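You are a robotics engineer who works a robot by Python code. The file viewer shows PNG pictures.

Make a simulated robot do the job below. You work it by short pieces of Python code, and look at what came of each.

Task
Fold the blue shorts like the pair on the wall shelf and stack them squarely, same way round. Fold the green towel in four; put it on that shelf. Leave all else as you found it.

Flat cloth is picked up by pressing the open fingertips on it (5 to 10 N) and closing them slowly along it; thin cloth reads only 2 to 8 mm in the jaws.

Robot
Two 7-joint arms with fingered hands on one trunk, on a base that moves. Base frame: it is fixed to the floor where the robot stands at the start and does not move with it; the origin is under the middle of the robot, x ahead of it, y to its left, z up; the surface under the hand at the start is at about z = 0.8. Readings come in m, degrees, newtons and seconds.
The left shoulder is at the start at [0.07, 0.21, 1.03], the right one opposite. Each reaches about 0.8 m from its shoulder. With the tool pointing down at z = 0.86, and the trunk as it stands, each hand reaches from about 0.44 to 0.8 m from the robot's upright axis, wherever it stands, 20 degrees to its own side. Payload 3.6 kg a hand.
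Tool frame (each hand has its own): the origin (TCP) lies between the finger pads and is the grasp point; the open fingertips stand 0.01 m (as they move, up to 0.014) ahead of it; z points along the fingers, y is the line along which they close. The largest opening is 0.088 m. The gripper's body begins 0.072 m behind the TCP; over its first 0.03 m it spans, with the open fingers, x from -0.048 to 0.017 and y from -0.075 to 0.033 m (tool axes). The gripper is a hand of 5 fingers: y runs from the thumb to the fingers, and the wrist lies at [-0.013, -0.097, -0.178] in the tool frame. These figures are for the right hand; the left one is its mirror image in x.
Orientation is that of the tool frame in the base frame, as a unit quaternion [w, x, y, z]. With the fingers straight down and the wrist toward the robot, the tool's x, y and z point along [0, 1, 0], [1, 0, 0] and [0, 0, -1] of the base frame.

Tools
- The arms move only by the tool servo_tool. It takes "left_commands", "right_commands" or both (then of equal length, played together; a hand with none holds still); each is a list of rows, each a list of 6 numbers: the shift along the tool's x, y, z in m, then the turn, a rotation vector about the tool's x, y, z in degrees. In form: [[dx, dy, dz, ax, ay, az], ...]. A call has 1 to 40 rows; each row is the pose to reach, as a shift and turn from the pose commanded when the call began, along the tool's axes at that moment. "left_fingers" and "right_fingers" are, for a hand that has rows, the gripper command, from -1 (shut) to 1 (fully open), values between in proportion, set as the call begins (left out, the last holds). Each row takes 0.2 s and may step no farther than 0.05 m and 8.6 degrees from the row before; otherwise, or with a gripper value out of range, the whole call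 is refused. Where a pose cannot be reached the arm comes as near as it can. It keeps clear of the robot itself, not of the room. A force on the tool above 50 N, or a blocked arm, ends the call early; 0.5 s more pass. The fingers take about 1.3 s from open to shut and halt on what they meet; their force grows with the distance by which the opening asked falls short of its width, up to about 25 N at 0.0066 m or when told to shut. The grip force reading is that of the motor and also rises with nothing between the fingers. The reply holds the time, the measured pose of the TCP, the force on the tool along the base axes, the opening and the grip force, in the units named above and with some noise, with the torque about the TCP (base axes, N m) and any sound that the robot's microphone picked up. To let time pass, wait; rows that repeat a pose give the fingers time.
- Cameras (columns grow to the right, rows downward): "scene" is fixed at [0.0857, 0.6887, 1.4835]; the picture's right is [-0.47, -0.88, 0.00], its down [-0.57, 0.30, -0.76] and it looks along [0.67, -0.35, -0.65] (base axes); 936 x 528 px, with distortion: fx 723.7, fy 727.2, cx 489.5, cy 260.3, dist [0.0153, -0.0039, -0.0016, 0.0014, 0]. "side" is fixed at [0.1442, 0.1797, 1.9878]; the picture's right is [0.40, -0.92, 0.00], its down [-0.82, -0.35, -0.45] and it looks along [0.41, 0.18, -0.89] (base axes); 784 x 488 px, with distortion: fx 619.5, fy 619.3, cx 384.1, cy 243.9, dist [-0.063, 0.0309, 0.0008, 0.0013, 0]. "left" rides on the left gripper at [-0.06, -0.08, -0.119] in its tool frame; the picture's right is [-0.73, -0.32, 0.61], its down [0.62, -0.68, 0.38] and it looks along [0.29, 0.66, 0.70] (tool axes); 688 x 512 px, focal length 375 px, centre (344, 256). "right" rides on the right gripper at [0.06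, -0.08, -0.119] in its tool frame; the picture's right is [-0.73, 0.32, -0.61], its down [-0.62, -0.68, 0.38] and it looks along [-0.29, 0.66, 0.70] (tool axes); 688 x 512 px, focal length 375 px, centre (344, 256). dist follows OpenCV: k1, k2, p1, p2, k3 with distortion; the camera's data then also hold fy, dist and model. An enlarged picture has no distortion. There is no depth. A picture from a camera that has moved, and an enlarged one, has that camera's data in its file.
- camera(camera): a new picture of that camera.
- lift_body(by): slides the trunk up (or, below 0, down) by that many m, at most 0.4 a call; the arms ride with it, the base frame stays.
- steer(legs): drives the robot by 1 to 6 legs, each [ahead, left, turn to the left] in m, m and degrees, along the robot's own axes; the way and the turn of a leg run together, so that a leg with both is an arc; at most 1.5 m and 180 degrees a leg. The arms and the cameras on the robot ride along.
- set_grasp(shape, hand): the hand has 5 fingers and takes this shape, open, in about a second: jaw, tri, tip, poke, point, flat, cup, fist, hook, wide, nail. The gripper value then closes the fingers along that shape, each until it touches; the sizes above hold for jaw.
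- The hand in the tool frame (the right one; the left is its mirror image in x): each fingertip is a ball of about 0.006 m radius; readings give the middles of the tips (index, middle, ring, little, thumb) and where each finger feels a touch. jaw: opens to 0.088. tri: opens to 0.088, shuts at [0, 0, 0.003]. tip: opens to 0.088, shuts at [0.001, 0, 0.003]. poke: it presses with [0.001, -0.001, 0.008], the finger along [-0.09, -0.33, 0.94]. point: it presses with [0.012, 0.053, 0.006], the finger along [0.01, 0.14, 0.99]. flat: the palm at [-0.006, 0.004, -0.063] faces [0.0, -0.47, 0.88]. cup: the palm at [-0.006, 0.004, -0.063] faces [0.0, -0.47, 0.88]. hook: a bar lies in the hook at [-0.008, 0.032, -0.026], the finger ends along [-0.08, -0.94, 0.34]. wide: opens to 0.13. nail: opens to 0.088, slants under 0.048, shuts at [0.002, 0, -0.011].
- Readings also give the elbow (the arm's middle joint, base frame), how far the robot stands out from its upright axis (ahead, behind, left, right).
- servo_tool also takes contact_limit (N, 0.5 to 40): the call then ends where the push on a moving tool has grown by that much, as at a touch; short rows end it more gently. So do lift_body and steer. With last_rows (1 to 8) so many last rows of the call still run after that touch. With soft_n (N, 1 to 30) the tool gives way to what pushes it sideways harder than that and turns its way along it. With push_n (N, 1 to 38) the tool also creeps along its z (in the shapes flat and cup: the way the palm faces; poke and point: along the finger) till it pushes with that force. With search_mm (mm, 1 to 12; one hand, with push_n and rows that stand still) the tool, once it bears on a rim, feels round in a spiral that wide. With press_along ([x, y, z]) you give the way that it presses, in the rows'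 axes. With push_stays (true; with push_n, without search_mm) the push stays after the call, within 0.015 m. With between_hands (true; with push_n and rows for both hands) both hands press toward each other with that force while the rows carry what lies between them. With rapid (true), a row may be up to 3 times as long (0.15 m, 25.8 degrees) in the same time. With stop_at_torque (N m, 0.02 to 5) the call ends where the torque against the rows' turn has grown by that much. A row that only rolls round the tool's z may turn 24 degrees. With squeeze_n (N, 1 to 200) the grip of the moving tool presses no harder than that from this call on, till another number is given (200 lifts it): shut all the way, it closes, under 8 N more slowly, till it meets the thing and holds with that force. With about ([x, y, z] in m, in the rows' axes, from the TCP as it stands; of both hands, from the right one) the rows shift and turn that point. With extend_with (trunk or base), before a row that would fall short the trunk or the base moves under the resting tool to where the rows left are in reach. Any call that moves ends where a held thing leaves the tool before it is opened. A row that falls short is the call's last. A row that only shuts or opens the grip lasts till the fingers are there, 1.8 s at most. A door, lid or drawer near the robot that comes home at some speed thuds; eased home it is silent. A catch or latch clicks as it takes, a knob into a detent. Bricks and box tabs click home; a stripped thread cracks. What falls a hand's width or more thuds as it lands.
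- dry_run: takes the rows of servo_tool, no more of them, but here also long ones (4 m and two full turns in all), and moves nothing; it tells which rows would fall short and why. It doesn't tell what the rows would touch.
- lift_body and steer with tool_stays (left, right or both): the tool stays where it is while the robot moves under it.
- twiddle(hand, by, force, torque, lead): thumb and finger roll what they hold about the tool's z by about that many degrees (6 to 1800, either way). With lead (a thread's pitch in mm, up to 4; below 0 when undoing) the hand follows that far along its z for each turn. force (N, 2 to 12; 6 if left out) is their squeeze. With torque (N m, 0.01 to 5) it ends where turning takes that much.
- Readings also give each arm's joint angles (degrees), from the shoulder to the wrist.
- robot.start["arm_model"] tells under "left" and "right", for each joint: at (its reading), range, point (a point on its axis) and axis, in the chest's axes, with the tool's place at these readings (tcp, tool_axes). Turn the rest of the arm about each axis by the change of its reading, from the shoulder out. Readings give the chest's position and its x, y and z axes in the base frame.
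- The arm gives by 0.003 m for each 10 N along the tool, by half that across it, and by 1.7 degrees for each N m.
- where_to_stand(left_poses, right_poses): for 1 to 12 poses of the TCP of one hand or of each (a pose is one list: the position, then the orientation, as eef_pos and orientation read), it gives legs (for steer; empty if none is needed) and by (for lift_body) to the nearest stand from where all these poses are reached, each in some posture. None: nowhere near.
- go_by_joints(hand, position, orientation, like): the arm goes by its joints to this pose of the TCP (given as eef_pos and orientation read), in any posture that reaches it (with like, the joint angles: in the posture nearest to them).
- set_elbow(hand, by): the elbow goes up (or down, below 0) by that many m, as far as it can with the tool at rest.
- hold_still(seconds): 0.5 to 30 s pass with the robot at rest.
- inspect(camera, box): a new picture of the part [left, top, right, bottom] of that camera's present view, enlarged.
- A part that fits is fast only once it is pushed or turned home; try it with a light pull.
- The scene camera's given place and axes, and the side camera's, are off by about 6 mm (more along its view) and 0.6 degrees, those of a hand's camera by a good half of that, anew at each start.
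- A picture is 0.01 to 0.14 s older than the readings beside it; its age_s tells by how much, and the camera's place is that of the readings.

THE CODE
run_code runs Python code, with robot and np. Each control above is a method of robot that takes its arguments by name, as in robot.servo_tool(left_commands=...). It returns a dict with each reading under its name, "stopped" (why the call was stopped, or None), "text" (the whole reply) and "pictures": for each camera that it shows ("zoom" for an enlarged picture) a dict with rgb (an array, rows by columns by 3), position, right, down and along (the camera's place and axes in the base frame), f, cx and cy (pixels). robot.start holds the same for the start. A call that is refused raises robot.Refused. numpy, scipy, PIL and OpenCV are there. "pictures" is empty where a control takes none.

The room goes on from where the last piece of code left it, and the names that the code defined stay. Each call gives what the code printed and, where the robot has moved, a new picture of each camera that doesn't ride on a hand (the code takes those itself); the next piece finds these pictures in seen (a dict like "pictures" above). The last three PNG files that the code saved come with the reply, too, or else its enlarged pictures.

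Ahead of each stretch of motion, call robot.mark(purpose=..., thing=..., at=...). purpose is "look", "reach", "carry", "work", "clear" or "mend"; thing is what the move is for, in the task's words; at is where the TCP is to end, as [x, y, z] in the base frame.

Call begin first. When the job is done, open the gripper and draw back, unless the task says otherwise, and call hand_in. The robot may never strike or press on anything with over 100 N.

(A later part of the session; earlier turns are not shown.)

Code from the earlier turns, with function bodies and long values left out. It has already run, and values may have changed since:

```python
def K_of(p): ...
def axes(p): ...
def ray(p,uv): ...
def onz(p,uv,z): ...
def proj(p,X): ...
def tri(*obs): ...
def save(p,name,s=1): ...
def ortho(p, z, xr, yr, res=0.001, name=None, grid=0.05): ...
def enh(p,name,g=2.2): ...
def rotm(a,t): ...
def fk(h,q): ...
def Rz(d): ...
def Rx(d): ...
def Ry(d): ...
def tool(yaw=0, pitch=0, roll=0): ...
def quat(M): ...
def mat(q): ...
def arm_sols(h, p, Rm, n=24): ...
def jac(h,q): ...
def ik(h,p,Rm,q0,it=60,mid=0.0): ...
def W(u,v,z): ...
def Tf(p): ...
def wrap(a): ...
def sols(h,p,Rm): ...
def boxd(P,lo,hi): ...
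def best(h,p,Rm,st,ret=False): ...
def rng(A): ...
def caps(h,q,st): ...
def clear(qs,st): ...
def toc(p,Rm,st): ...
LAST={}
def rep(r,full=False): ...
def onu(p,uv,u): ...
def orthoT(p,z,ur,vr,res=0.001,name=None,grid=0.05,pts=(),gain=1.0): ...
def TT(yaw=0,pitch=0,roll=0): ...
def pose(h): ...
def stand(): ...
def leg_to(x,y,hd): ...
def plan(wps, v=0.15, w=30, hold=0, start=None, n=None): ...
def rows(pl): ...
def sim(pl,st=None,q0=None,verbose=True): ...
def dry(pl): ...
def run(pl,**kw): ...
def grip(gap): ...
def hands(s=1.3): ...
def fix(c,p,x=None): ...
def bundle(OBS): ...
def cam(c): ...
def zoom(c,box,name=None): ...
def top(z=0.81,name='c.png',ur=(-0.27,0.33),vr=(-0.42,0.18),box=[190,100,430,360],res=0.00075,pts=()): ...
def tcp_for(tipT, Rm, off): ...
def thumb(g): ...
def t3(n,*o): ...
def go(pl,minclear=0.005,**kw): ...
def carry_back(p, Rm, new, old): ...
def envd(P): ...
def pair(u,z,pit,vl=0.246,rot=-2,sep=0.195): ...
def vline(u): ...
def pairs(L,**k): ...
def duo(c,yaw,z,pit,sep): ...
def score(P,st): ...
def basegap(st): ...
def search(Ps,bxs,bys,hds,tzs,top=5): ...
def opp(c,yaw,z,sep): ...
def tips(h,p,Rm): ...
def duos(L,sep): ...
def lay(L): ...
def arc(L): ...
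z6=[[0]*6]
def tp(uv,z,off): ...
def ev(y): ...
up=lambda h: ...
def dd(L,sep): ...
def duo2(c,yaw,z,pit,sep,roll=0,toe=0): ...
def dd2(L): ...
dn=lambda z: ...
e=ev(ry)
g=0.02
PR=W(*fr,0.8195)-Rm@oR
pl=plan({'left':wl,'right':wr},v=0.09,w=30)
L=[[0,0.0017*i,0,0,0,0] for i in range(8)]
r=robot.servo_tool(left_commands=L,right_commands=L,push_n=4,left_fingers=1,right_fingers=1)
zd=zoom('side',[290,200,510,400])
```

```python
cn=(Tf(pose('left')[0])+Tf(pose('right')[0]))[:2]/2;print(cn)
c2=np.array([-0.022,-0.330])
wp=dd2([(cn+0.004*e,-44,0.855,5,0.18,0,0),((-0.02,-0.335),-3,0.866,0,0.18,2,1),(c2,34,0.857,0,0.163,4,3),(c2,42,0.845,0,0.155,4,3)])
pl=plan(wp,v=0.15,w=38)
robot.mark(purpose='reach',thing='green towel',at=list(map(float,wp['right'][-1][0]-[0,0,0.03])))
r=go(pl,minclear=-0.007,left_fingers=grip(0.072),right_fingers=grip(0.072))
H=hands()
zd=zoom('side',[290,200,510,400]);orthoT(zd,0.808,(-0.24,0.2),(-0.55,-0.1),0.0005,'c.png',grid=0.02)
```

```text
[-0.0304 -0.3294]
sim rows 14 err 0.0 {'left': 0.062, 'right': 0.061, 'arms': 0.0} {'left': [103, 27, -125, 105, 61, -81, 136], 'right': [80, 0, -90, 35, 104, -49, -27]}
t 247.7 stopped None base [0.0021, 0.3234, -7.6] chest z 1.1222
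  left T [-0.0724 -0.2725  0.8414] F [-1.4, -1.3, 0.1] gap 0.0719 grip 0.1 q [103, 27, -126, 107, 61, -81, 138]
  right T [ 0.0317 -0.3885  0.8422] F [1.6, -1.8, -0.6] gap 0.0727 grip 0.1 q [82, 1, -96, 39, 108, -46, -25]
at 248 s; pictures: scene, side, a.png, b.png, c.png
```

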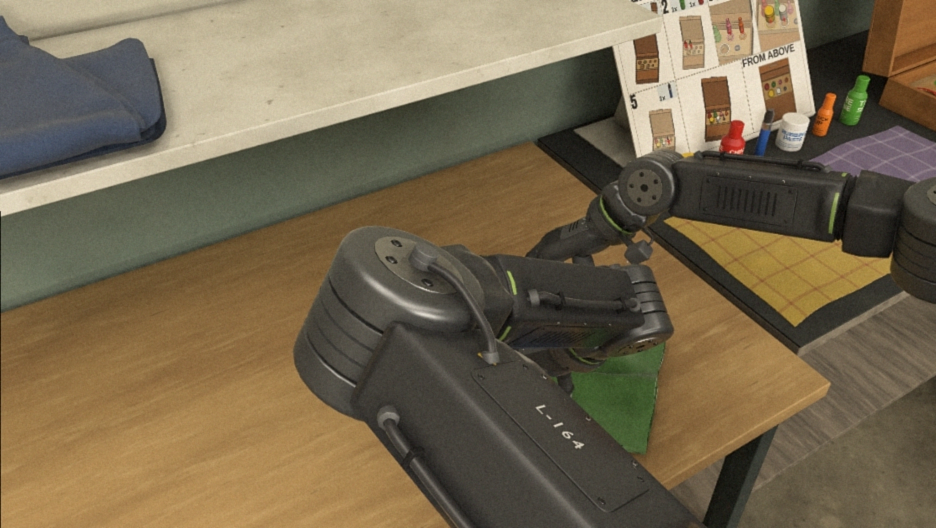

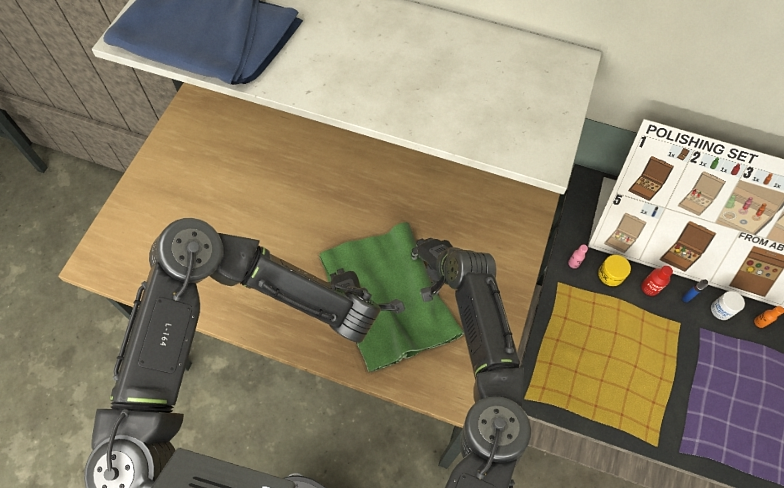

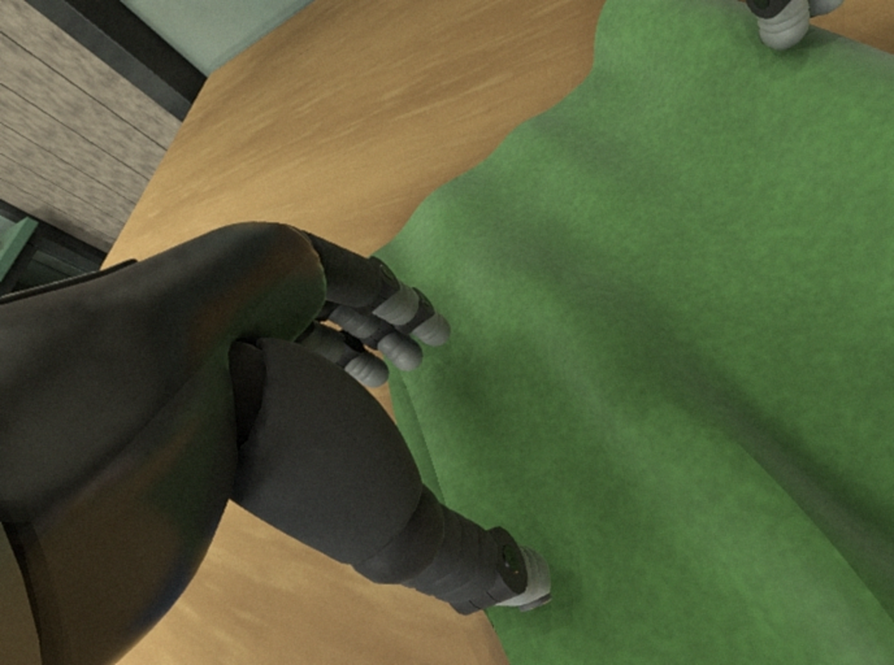

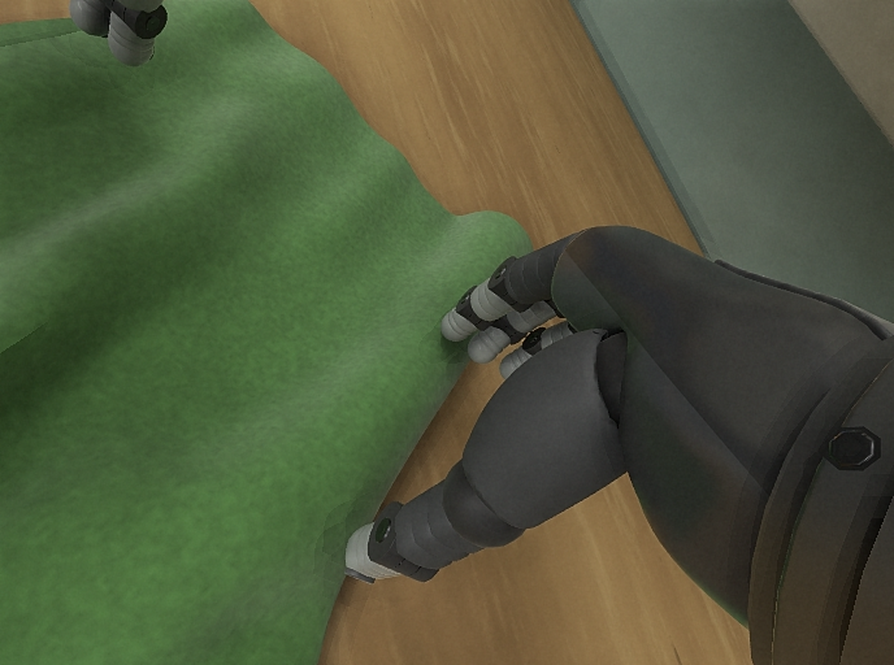

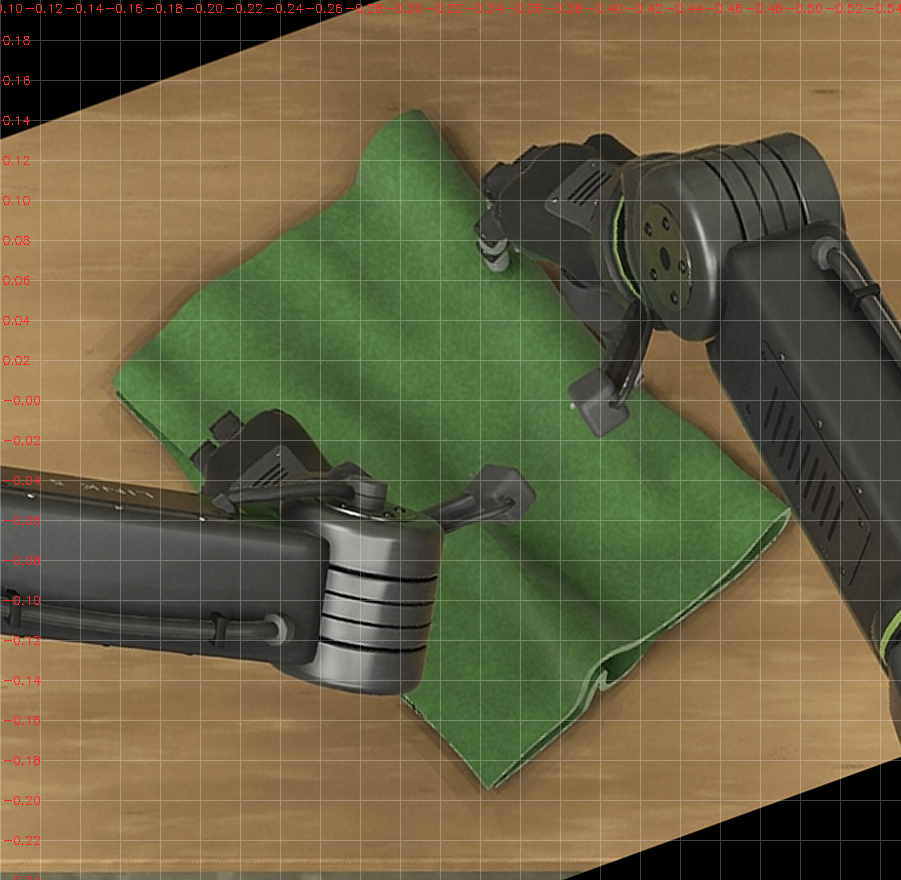

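```python
e=ev(-48.1);m0=np.array([-0.093,-0.250])
sL,sR=0.029,0.171
c2=m0+e*(sL+sR)/2;sep=sR-sL
wp=dd2([(c2,41.9,0.834,0,sep,5.5,4),(c2,41.9,0.820,0,sep,5.5,4)])
P={h:wp[h][-1] for h in wp}
cm={h:P[h][0]+P[h][1]@np.array([0.06*(-1 if h=='left' else 1),-0.08,-0.119]) for h in P}
print(np.linalg.norm(cm['left']-cm['right']))
pl=plan(wp,v=0.05,w=20)
robot.mark(purpose='reach',thing='green towel',at=list(map(float,P['right'][0]-[0,0,0.005])))
r=go(pl,minclear=-0.012)
r=robot.servo_tool(left_commands=z6*5,right_commands=z6*5,push_n=7);rep(r)
H=hands()
```

```text
0.05676018215435023
sim rows 5 err 0.0 {'left': 0.043, 'right': 0.043, 'arms': -0.004} {'left': [100, 27, -126, 105, 57, -78, 139], 'right': [76, -2, -88, 33, 103, -48, -30]}
t 249.2 stopped None base [0.0021, 0.3234, -7.6] chest z 1.1226
  left T [-0.074  -0.2719  0.8209] F [-0.9, -1.7, 0.3] gap 0.0719 grip 0.0 q [103, 26, -130, 107, 58, -77, 142]
  right T [ 0.0209 -0.3773  0.8208] F [1.2, -0.1, 0.7] gap 0.0727 grip 0.0 q [79, 1, -95, 41, 107, -44, -25]
t 250.7 stopped None base [0.0021, 0.3234, -7.6] chest z 1.1227
  left T [-0.0737 -0.2724  0.8165] F [-2.3, 0.3, 6.1] gap 0.0718 grip 0.1 q [102, 25, -130, 106, 58, -76, 142]
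  right T [ 0.0211 -0.3769  0.8187] F [1.2, -1.3, 6.2] gap 0.0719 grip 0.0 q [78, 1, -95, 40, 107, -44, -26]
at 251 s; pictures: scene, side, a.png, b.png
```

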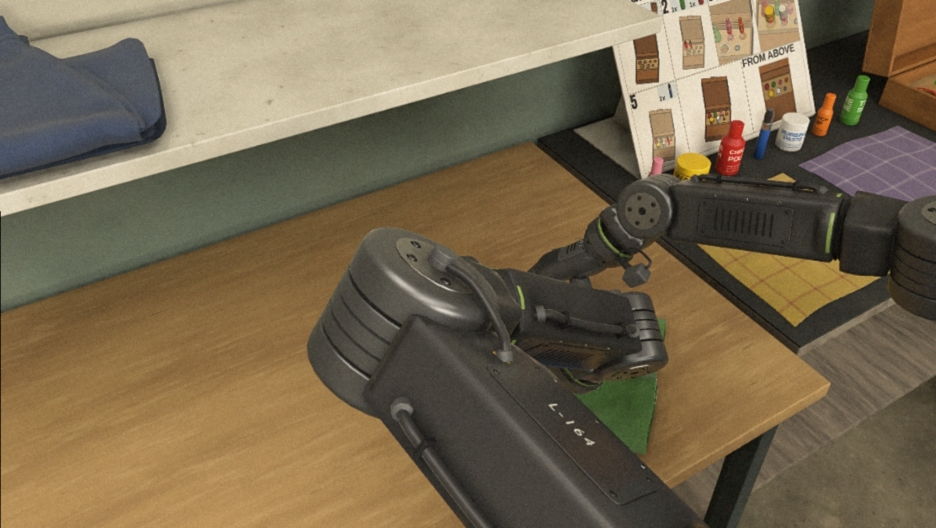

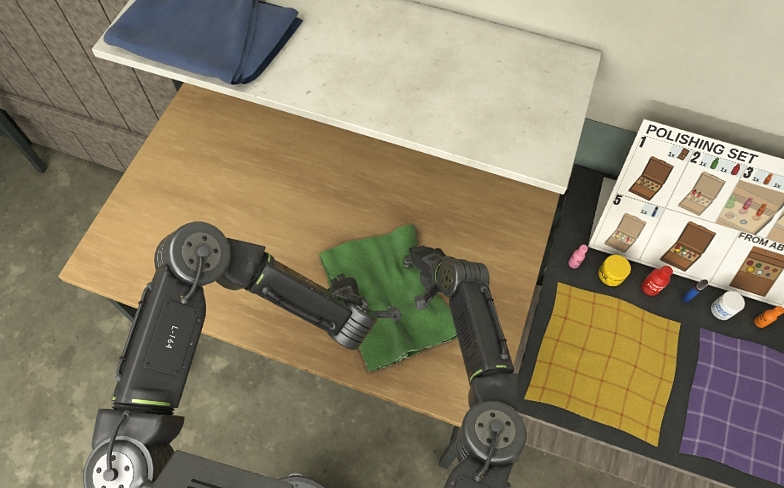

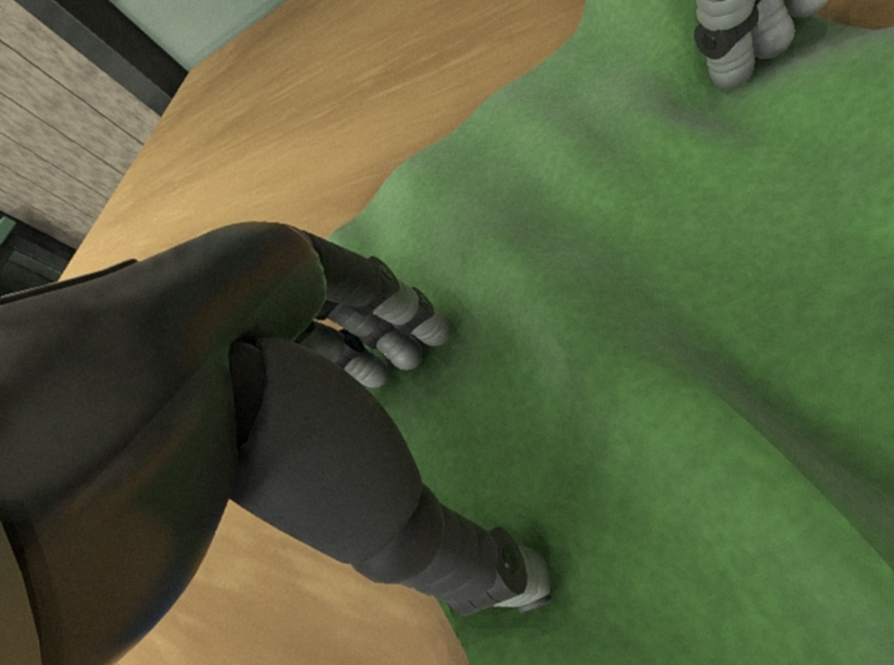

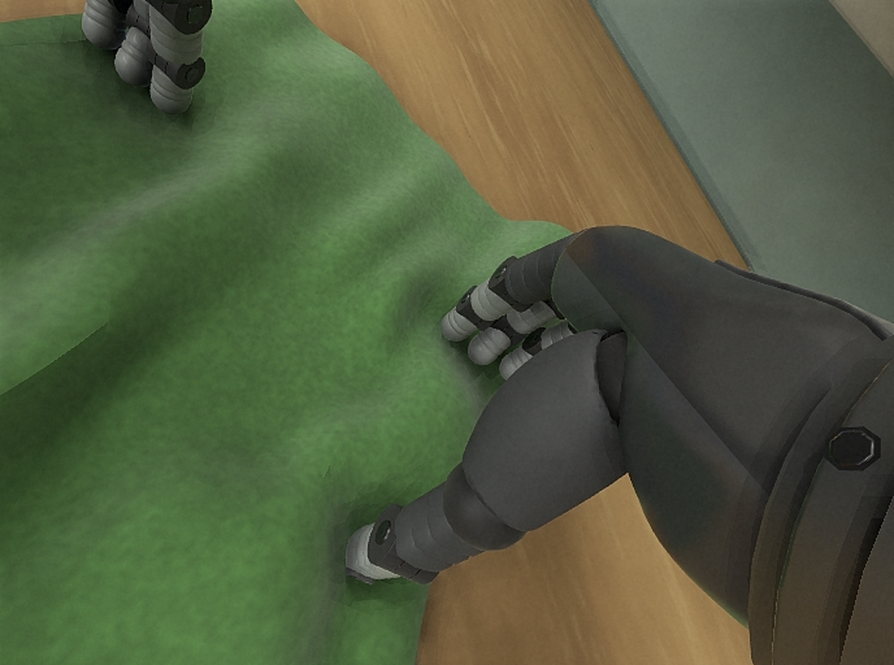

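```python
robot.mark(purpose='work',thing='green towel',at=list(map(float,pose('right')[0])))
n=12
L=[[0.004*min(1,(i+1)/5),0,0,0,0,0] for i in range(n)]
Rr=[[-0.006*min(1,(i+1)/5),0,0,0,0,0] for i in range(n)]
r=robot.servo_tool(left_commands=L,right_commands=Rr,push_n=7,left_fingers=-1,right_fingers=-1);rep(r)
H=hands()
zd=zoom('side',[290,200,510,400]);orthoT(zd,0.808,(-0.24,0.2),(-0.55,-0.1),0.0005,'c.png',grid=0.02)
```

```text
t 253.7 stopped None base [0.0021, 0.3234, -7.6] chest z 1.1227
  left T [-0.0754 -0.2694  0.8167] F [0.7, -0.7, 7.8] gap 0.0085 grip 0.0 q [102, 26, -130, 107, 58, -77, 143]
  right T [ 0.0258 -0.38    0.8185] F [1.6, 0.5, 7.6] gap 0.0206 grip 21.5 q [78, 0, -94, 36, 108, -46, -29]
at 255 s; pictures: scene, side, a.png, b.png, c.png
```

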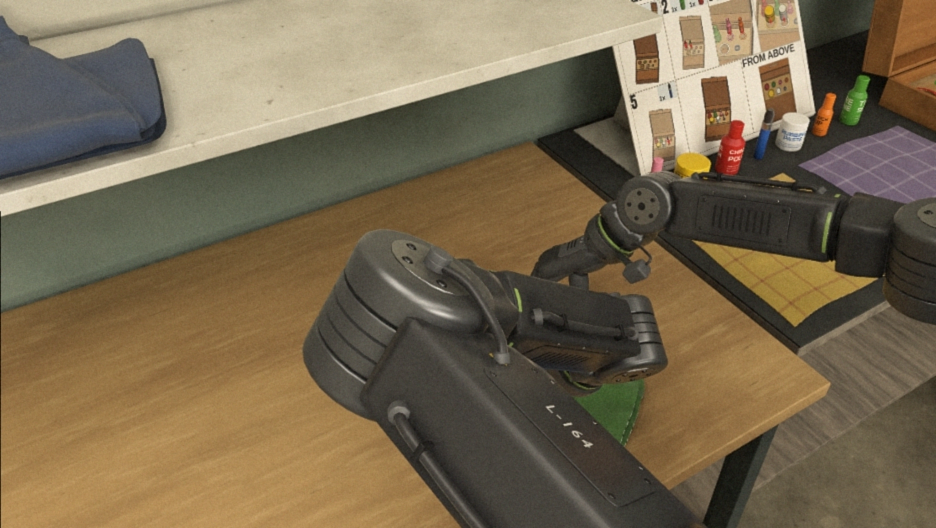

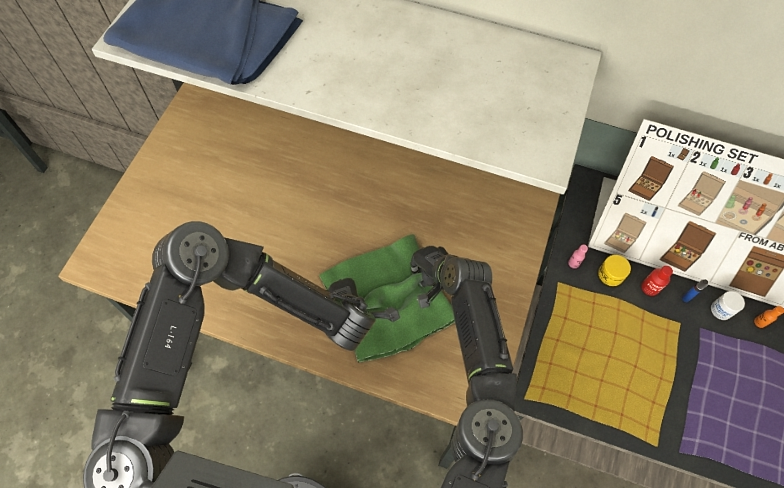

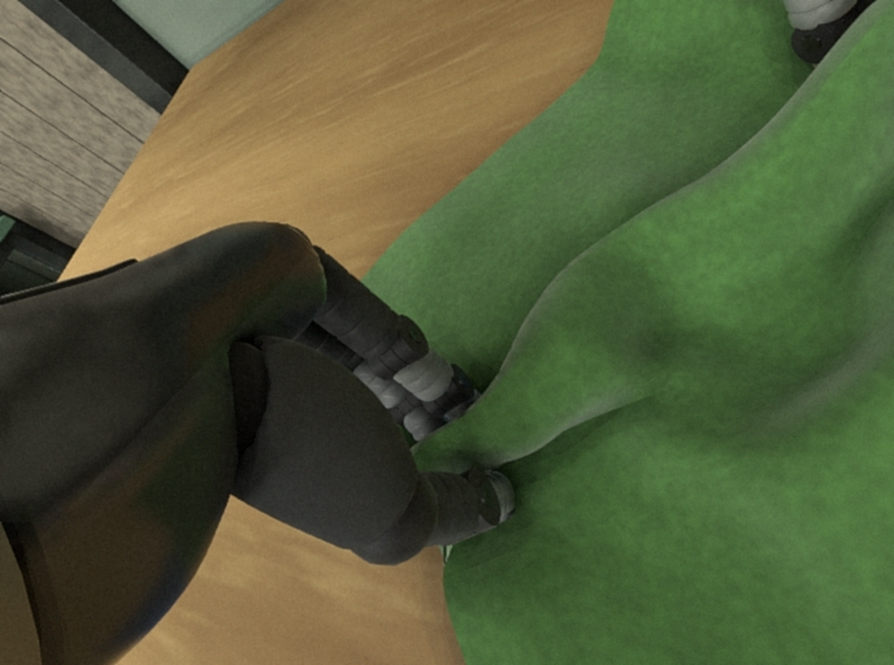

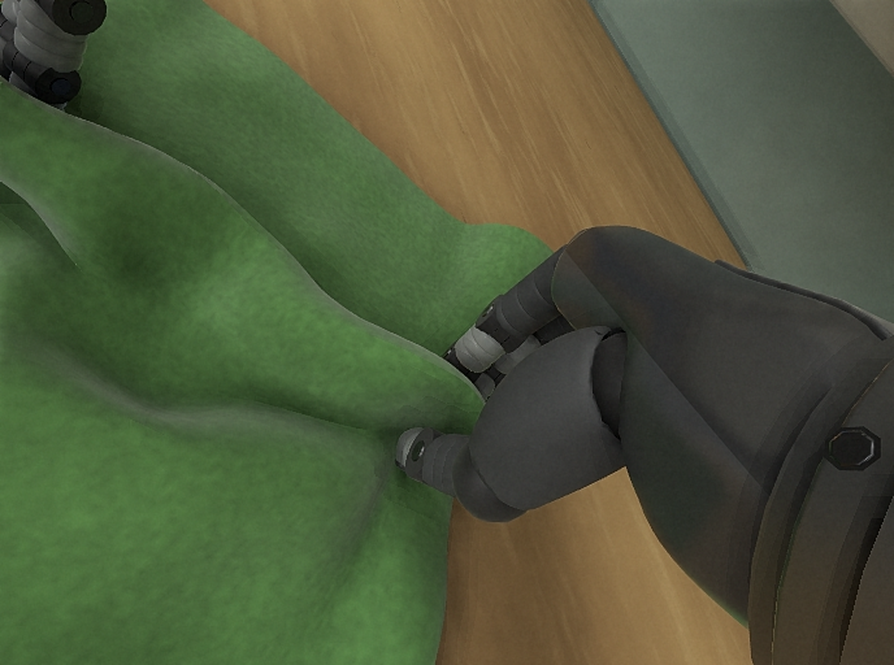

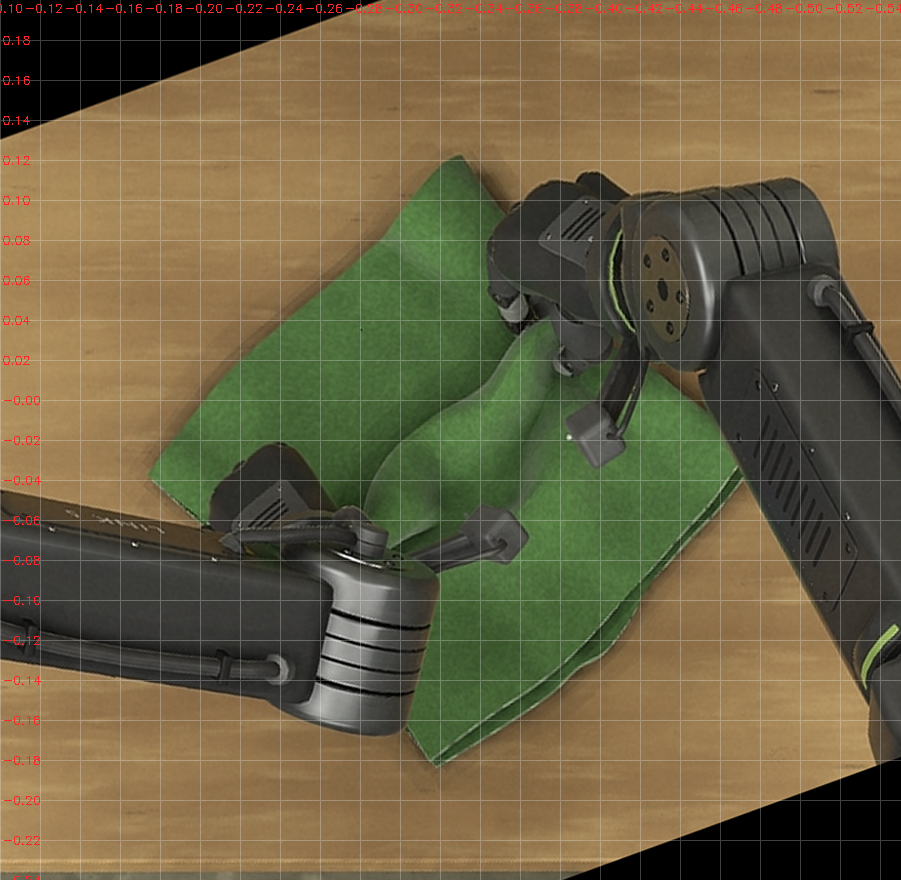

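```python
sep=0.16;vc=-0.30
Ps=[duo2((0.27,vc),0,1.275,42,sep,4,3),duo2((0.245,vc),0,1.21,45,sep,4,3),duo2((0.205,vc),0,1.162,45,sep,4,3)]
res=search(Ps,[0.08,0.12,0.16],[0.33,0.37,0.41],[-4,3],[1.2,1.28,1.36],top=10)
print(res)
print(LAST['trunk travel left (down, up)'],LAST['stands out'])
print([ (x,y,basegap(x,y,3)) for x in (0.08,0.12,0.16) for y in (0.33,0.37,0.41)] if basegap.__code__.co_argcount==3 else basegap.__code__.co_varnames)
```

```text
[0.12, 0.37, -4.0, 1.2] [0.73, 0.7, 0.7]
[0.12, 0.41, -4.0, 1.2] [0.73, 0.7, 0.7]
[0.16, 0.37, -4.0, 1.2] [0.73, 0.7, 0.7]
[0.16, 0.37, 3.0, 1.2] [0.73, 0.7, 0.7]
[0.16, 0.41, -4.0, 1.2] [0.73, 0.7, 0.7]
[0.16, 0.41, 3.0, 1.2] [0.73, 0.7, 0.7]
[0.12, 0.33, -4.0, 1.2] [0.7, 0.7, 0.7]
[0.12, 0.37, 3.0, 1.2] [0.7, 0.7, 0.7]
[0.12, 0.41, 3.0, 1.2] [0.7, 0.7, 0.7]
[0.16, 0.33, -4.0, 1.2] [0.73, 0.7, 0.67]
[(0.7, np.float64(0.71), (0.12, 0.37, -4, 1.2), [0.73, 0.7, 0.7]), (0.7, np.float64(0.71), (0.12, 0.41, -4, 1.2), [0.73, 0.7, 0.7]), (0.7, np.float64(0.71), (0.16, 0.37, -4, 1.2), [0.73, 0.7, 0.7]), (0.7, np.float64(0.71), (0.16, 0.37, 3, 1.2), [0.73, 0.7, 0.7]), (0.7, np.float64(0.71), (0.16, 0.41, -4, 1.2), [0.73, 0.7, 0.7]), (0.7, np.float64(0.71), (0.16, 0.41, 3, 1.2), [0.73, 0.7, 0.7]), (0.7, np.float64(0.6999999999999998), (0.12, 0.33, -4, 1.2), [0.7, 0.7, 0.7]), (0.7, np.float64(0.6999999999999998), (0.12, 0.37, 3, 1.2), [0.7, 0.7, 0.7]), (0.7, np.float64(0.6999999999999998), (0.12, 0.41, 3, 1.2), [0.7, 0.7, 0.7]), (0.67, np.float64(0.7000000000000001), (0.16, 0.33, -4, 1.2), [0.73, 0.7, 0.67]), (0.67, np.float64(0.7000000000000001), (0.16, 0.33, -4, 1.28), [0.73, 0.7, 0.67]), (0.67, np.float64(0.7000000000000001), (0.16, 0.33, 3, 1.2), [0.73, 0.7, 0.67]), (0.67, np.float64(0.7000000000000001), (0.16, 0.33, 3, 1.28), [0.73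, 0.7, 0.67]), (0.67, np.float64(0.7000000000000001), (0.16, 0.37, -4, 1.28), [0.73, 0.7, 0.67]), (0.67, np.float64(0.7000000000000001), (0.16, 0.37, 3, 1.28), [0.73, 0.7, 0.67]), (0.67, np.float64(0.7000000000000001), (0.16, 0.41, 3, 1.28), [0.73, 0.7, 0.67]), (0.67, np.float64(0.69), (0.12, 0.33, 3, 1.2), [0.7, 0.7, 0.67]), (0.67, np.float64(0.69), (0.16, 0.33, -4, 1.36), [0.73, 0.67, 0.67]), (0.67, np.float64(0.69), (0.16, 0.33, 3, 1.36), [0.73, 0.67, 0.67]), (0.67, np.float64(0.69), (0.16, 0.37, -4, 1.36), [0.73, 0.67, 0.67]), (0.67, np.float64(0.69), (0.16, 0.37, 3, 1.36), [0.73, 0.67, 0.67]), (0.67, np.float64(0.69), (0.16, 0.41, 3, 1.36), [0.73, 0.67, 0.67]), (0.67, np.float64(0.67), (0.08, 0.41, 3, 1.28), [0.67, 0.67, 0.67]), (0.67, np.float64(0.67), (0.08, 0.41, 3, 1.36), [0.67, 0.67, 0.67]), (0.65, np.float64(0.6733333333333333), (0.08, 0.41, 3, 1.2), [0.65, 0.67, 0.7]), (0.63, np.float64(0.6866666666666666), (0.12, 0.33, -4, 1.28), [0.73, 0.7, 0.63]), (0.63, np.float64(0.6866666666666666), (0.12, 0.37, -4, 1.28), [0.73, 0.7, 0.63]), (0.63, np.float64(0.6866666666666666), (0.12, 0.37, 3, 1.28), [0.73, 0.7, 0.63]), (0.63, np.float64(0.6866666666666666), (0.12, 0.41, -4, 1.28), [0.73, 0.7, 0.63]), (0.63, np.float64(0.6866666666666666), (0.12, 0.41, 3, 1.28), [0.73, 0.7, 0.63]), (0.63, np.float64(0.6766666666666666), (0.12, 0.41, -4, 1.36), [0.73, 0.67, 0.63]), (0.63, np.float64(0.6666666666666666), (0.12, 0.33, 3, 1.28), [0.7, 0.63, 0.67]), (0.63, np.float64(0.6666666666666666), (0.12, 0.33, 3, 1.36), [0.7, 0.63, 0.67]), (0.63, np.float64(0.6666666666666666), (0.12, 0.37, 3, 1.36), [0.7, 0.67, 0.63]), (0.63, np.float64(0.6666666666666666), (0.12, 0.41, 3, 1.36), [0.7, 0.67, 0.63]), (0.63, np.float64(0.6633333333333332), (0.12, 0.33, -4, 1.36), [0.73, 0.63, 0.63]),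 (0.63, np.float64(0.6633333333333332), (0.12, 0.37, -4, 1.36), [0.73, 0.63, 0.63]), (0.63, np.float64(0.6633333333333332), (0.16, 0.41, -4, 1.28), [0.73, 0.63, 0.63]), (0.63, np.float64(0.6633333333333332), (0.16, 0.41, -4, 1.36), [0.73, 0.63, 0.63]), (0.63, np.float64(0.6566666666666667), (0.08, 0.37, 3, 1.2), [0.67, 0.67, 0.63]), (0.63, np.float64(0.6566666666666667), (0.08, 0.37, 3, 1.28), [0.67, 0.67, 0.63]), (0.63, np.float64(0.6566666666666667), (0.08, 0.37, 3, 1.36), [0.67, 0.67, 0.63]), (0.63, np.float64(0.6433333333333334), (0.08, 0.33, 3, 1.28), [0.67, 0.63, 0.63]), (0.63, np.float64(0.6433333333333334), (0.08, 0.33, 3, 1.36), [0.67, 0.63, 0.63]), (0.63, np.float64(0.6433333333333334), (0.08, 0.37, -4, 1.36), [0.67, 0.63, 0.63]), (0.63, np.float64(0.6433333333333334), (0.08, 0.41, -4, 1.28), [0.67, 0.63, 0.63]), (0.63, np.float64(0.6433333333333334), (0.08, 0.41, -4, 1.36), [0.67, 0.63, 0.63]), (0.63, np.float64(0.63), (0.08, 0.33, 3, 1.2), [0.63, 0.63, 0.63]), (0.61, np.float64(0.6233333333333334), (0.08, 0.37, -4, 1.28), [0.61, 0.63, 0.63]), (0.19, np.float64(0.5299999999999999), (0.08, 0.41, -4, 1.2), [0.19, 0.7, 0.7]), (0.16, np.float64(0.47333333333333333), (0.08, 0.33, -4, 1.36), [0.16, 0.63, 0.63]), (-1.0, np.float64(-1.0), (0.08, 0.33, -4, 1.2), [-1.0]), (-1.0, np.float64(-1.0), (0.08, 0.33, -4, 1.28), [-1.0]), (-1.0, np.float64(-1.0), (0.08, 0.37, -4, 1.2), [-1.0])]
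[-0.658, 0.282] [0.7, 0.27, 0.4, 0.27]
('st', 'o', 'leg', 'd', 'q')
at 255 s; pictures: none, as the robot has not moved
```

```python
cL,cR=Tf(pose('left')[0]),Tf(pose('right')[0])
c0=(cL+cR)[:2]/2;sep0=np.linalg.norm((cL-cR)[:2]);y0=np.degrees(np.arctan2(*( (cL-cR)[:2][::-1])))-90;print(c0,sep0,y0)
new=(0.12,0.37,0.0,1.28);print(basegap(new),leg_to(*new[:3]))
sep=sep0+0.010
wp=dd2([(c0+[-0.002,0],40,0.86,0,sep0+0.004,5.5,4),(c0+[-0.002,-0.004],27,0.94,4,sep,5,4),((-0.015,-0.345),5,1.03,20,sep,4,3),((0.0,-0.36),-7.6,1.125,38,sep,4,3)])
pl=plan(wp,v=0.17,w=35)
sim(pl);print(dry(pl)['text'][:200])
```

```text
[-0.0248 -0.3247] 0.14991624328270775 42.44860375889101
0.10224132854814497 [0.11463645229786534, 0.05435107797668519, 7.6]
sim rows 13 err 0.0 {'left': 0.056, 'right': 0.057, 'arms': 0.001} {'left': [120, 48, -112, 115, 32, -60, 93], 'right': [107, 25, -96, 103, 31, -70, 91]}
dry: every row is in reach
left fingertips at the last pose, as now bent (base frame): [[0.637, 0.396, 1.12], [0.638, 0.408, 1.121], [0.637, 0.425, 1.119], [0.632, 0.438, 1.126], [0.622, 0.403, 1.11]]
right fingertips at the last pose, as now bent (base frame): [[0.632, 0.247, 1.126], [0.632, 0.232, 1.128], [0.625, 0.217, 1.125], [0.62, 0.205, 1.132], [0.612, 0.244, 1.115]]
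every row is in reach
left fingertips at the last pose, as now bent (base frame): [[0.637, 0.396, 1.12], [0.638, 0.408, 1.121], [0.637, 0.425, 1.119], [0.632, 0.438, 1.126], [0.622, 0.403, 1.11]]
righ
at 255 s; pictures: scene, side
```

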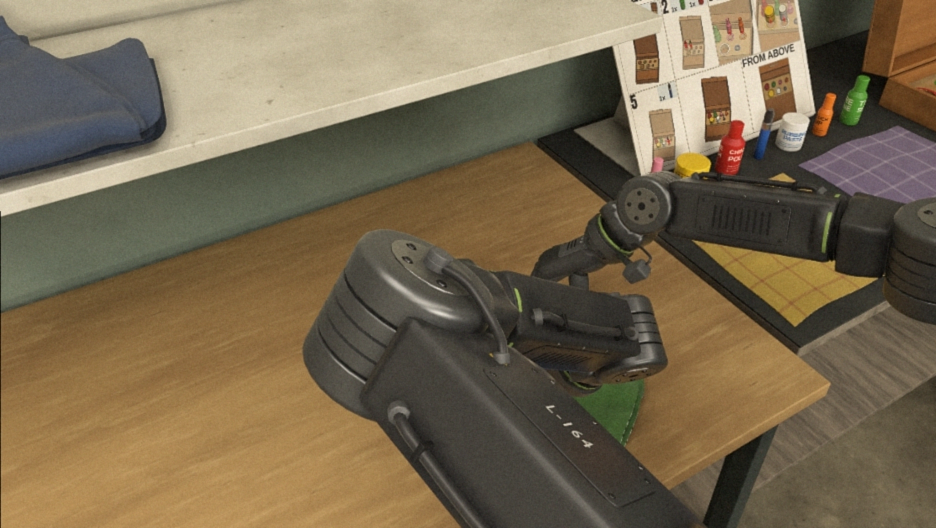

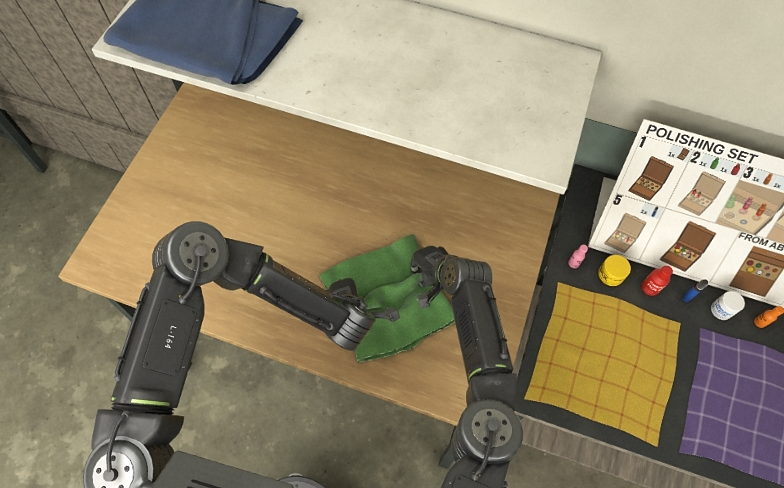

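```python
sep=sep0+0.007
wp=dd2([(c0+[-0.002,0],40,0.86,0,sep0+0.003,5.5,4),(c0+[-0.002,-0.004],27,0.94,4,sep,5,4),((-0.015,-0.345),5,1.03,20,sep,4.5,3.5),((0.0,-0.36),-7.6,1.125,38,sep,4,3)])
pl=plan(wp,v=0.16,w=33)
robot.mark(purpose='work',thing='green towel',at=list(map(float,wp['right'][-1][0])))
r=go(pl,minclear=-0.008)
H=hands()
zs=zoom('scene',[330,80,780,400],'c.png')
```

```text
sim rows 13 err 0.0 {'left': 0.056, 'right': 0.057, 'arms': -0.002} {'left': [120, 48, -112, 115, 32, -60, 93], 'right': [107, 25, -96, 102, 31, -70, 91]}
t 257.9 stopped None base [0.0021, 0.3234, -7.6] chest z 1.1217
  left T [ 0.0126 -0.2818  1.1205] F [-1.0, -1.2, -0.8] gap 0.0 grip 25.3 q [130, 46, -123, 116, 33, -58, 100]
  right T [-0.0098 -0.4381  1.1222] F [0.8, -1.3, 0.0] gap 0.0016 grip 25.2 q [115, 24, -104, 104, 34, -67, 97]
at 259 s; pictures: scene, side, a.png, b.png, c.png
```

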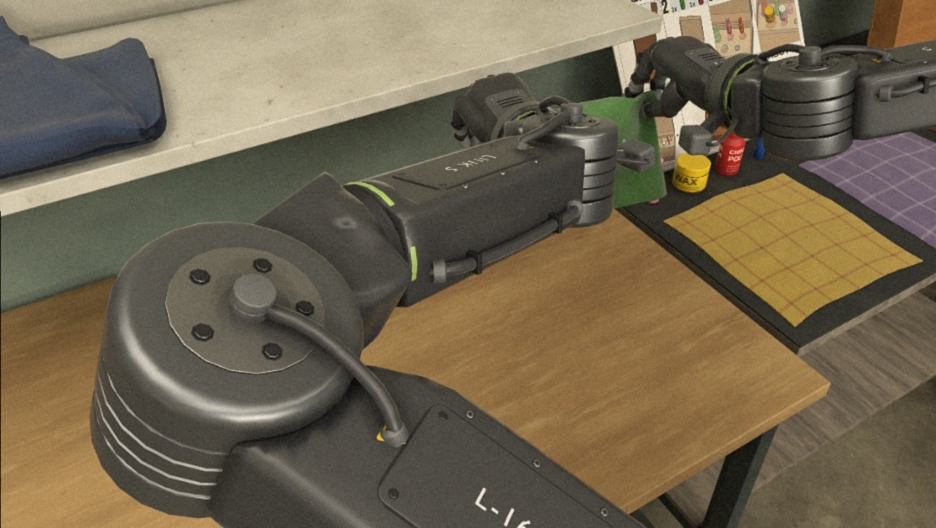

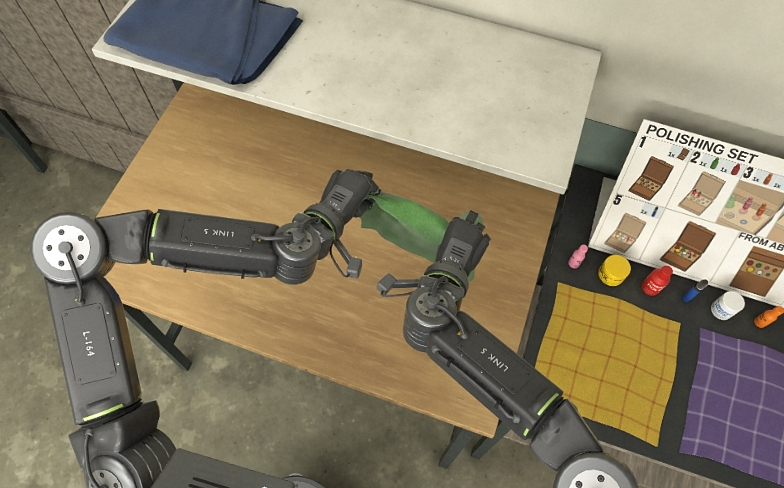

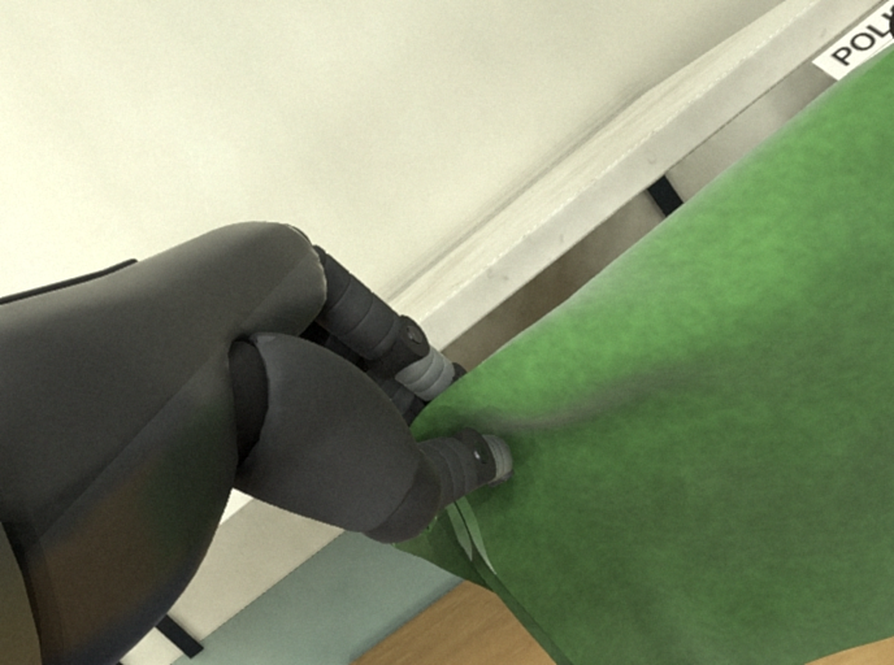

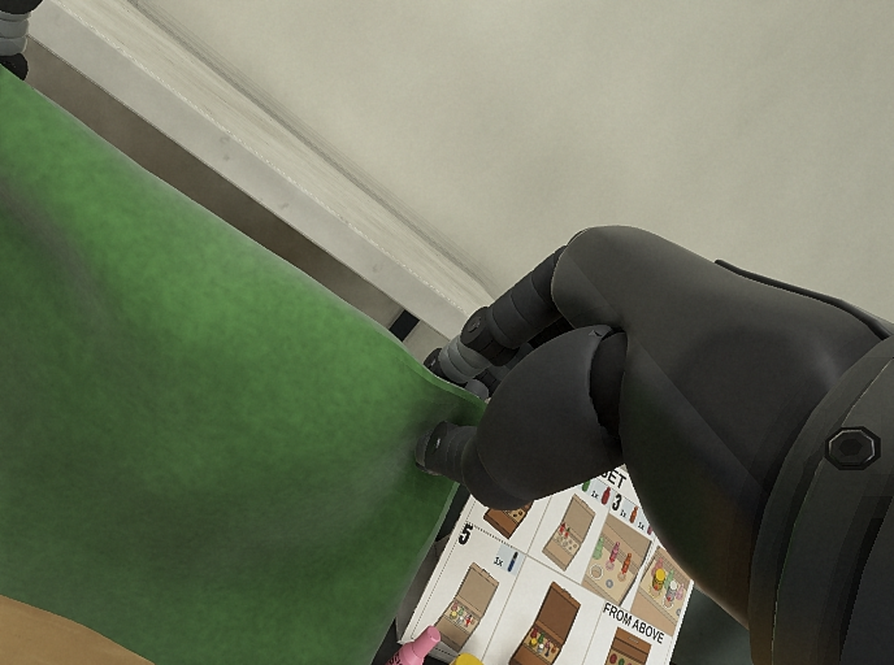

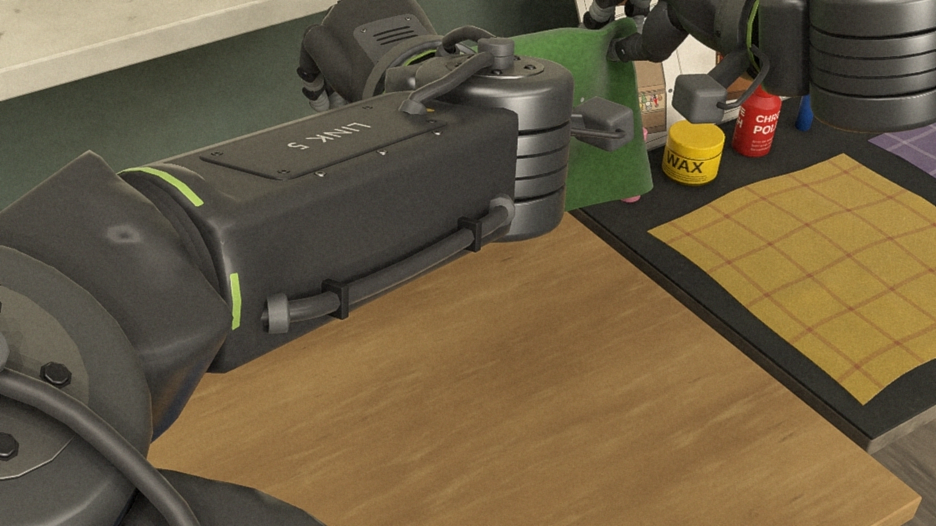

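```python
robot.mark(purpose='carry',thing='green towel',at=list(map(float,W(0.205,-0.379,1.162))))
r=robot.lift_body(by=0.175);rep(r)
H=hands()
zs=zoom('scene',[380,0,836,260],'c.png')
```

```text
t 261.3 stopped None base [0.0021, 0.3234, -7.6] chest z 1.2968
  left T [ 0.0121 -0.2816  1.2946] F [-1.5, -1.5, -0.7] gap 0.0 grip 25.0 q [130, 46, -123, 116, 33, -58, 100]
  right T [-0.0096 -0.4379  1.2961] F [1.1, -1.6, -0.5] gap 0.0017 grip 24.7 q [115, 24, -105, 104, 34, -66, 97]
at 262 s; pictures: scene, side, a.png, b.png, c.png
```

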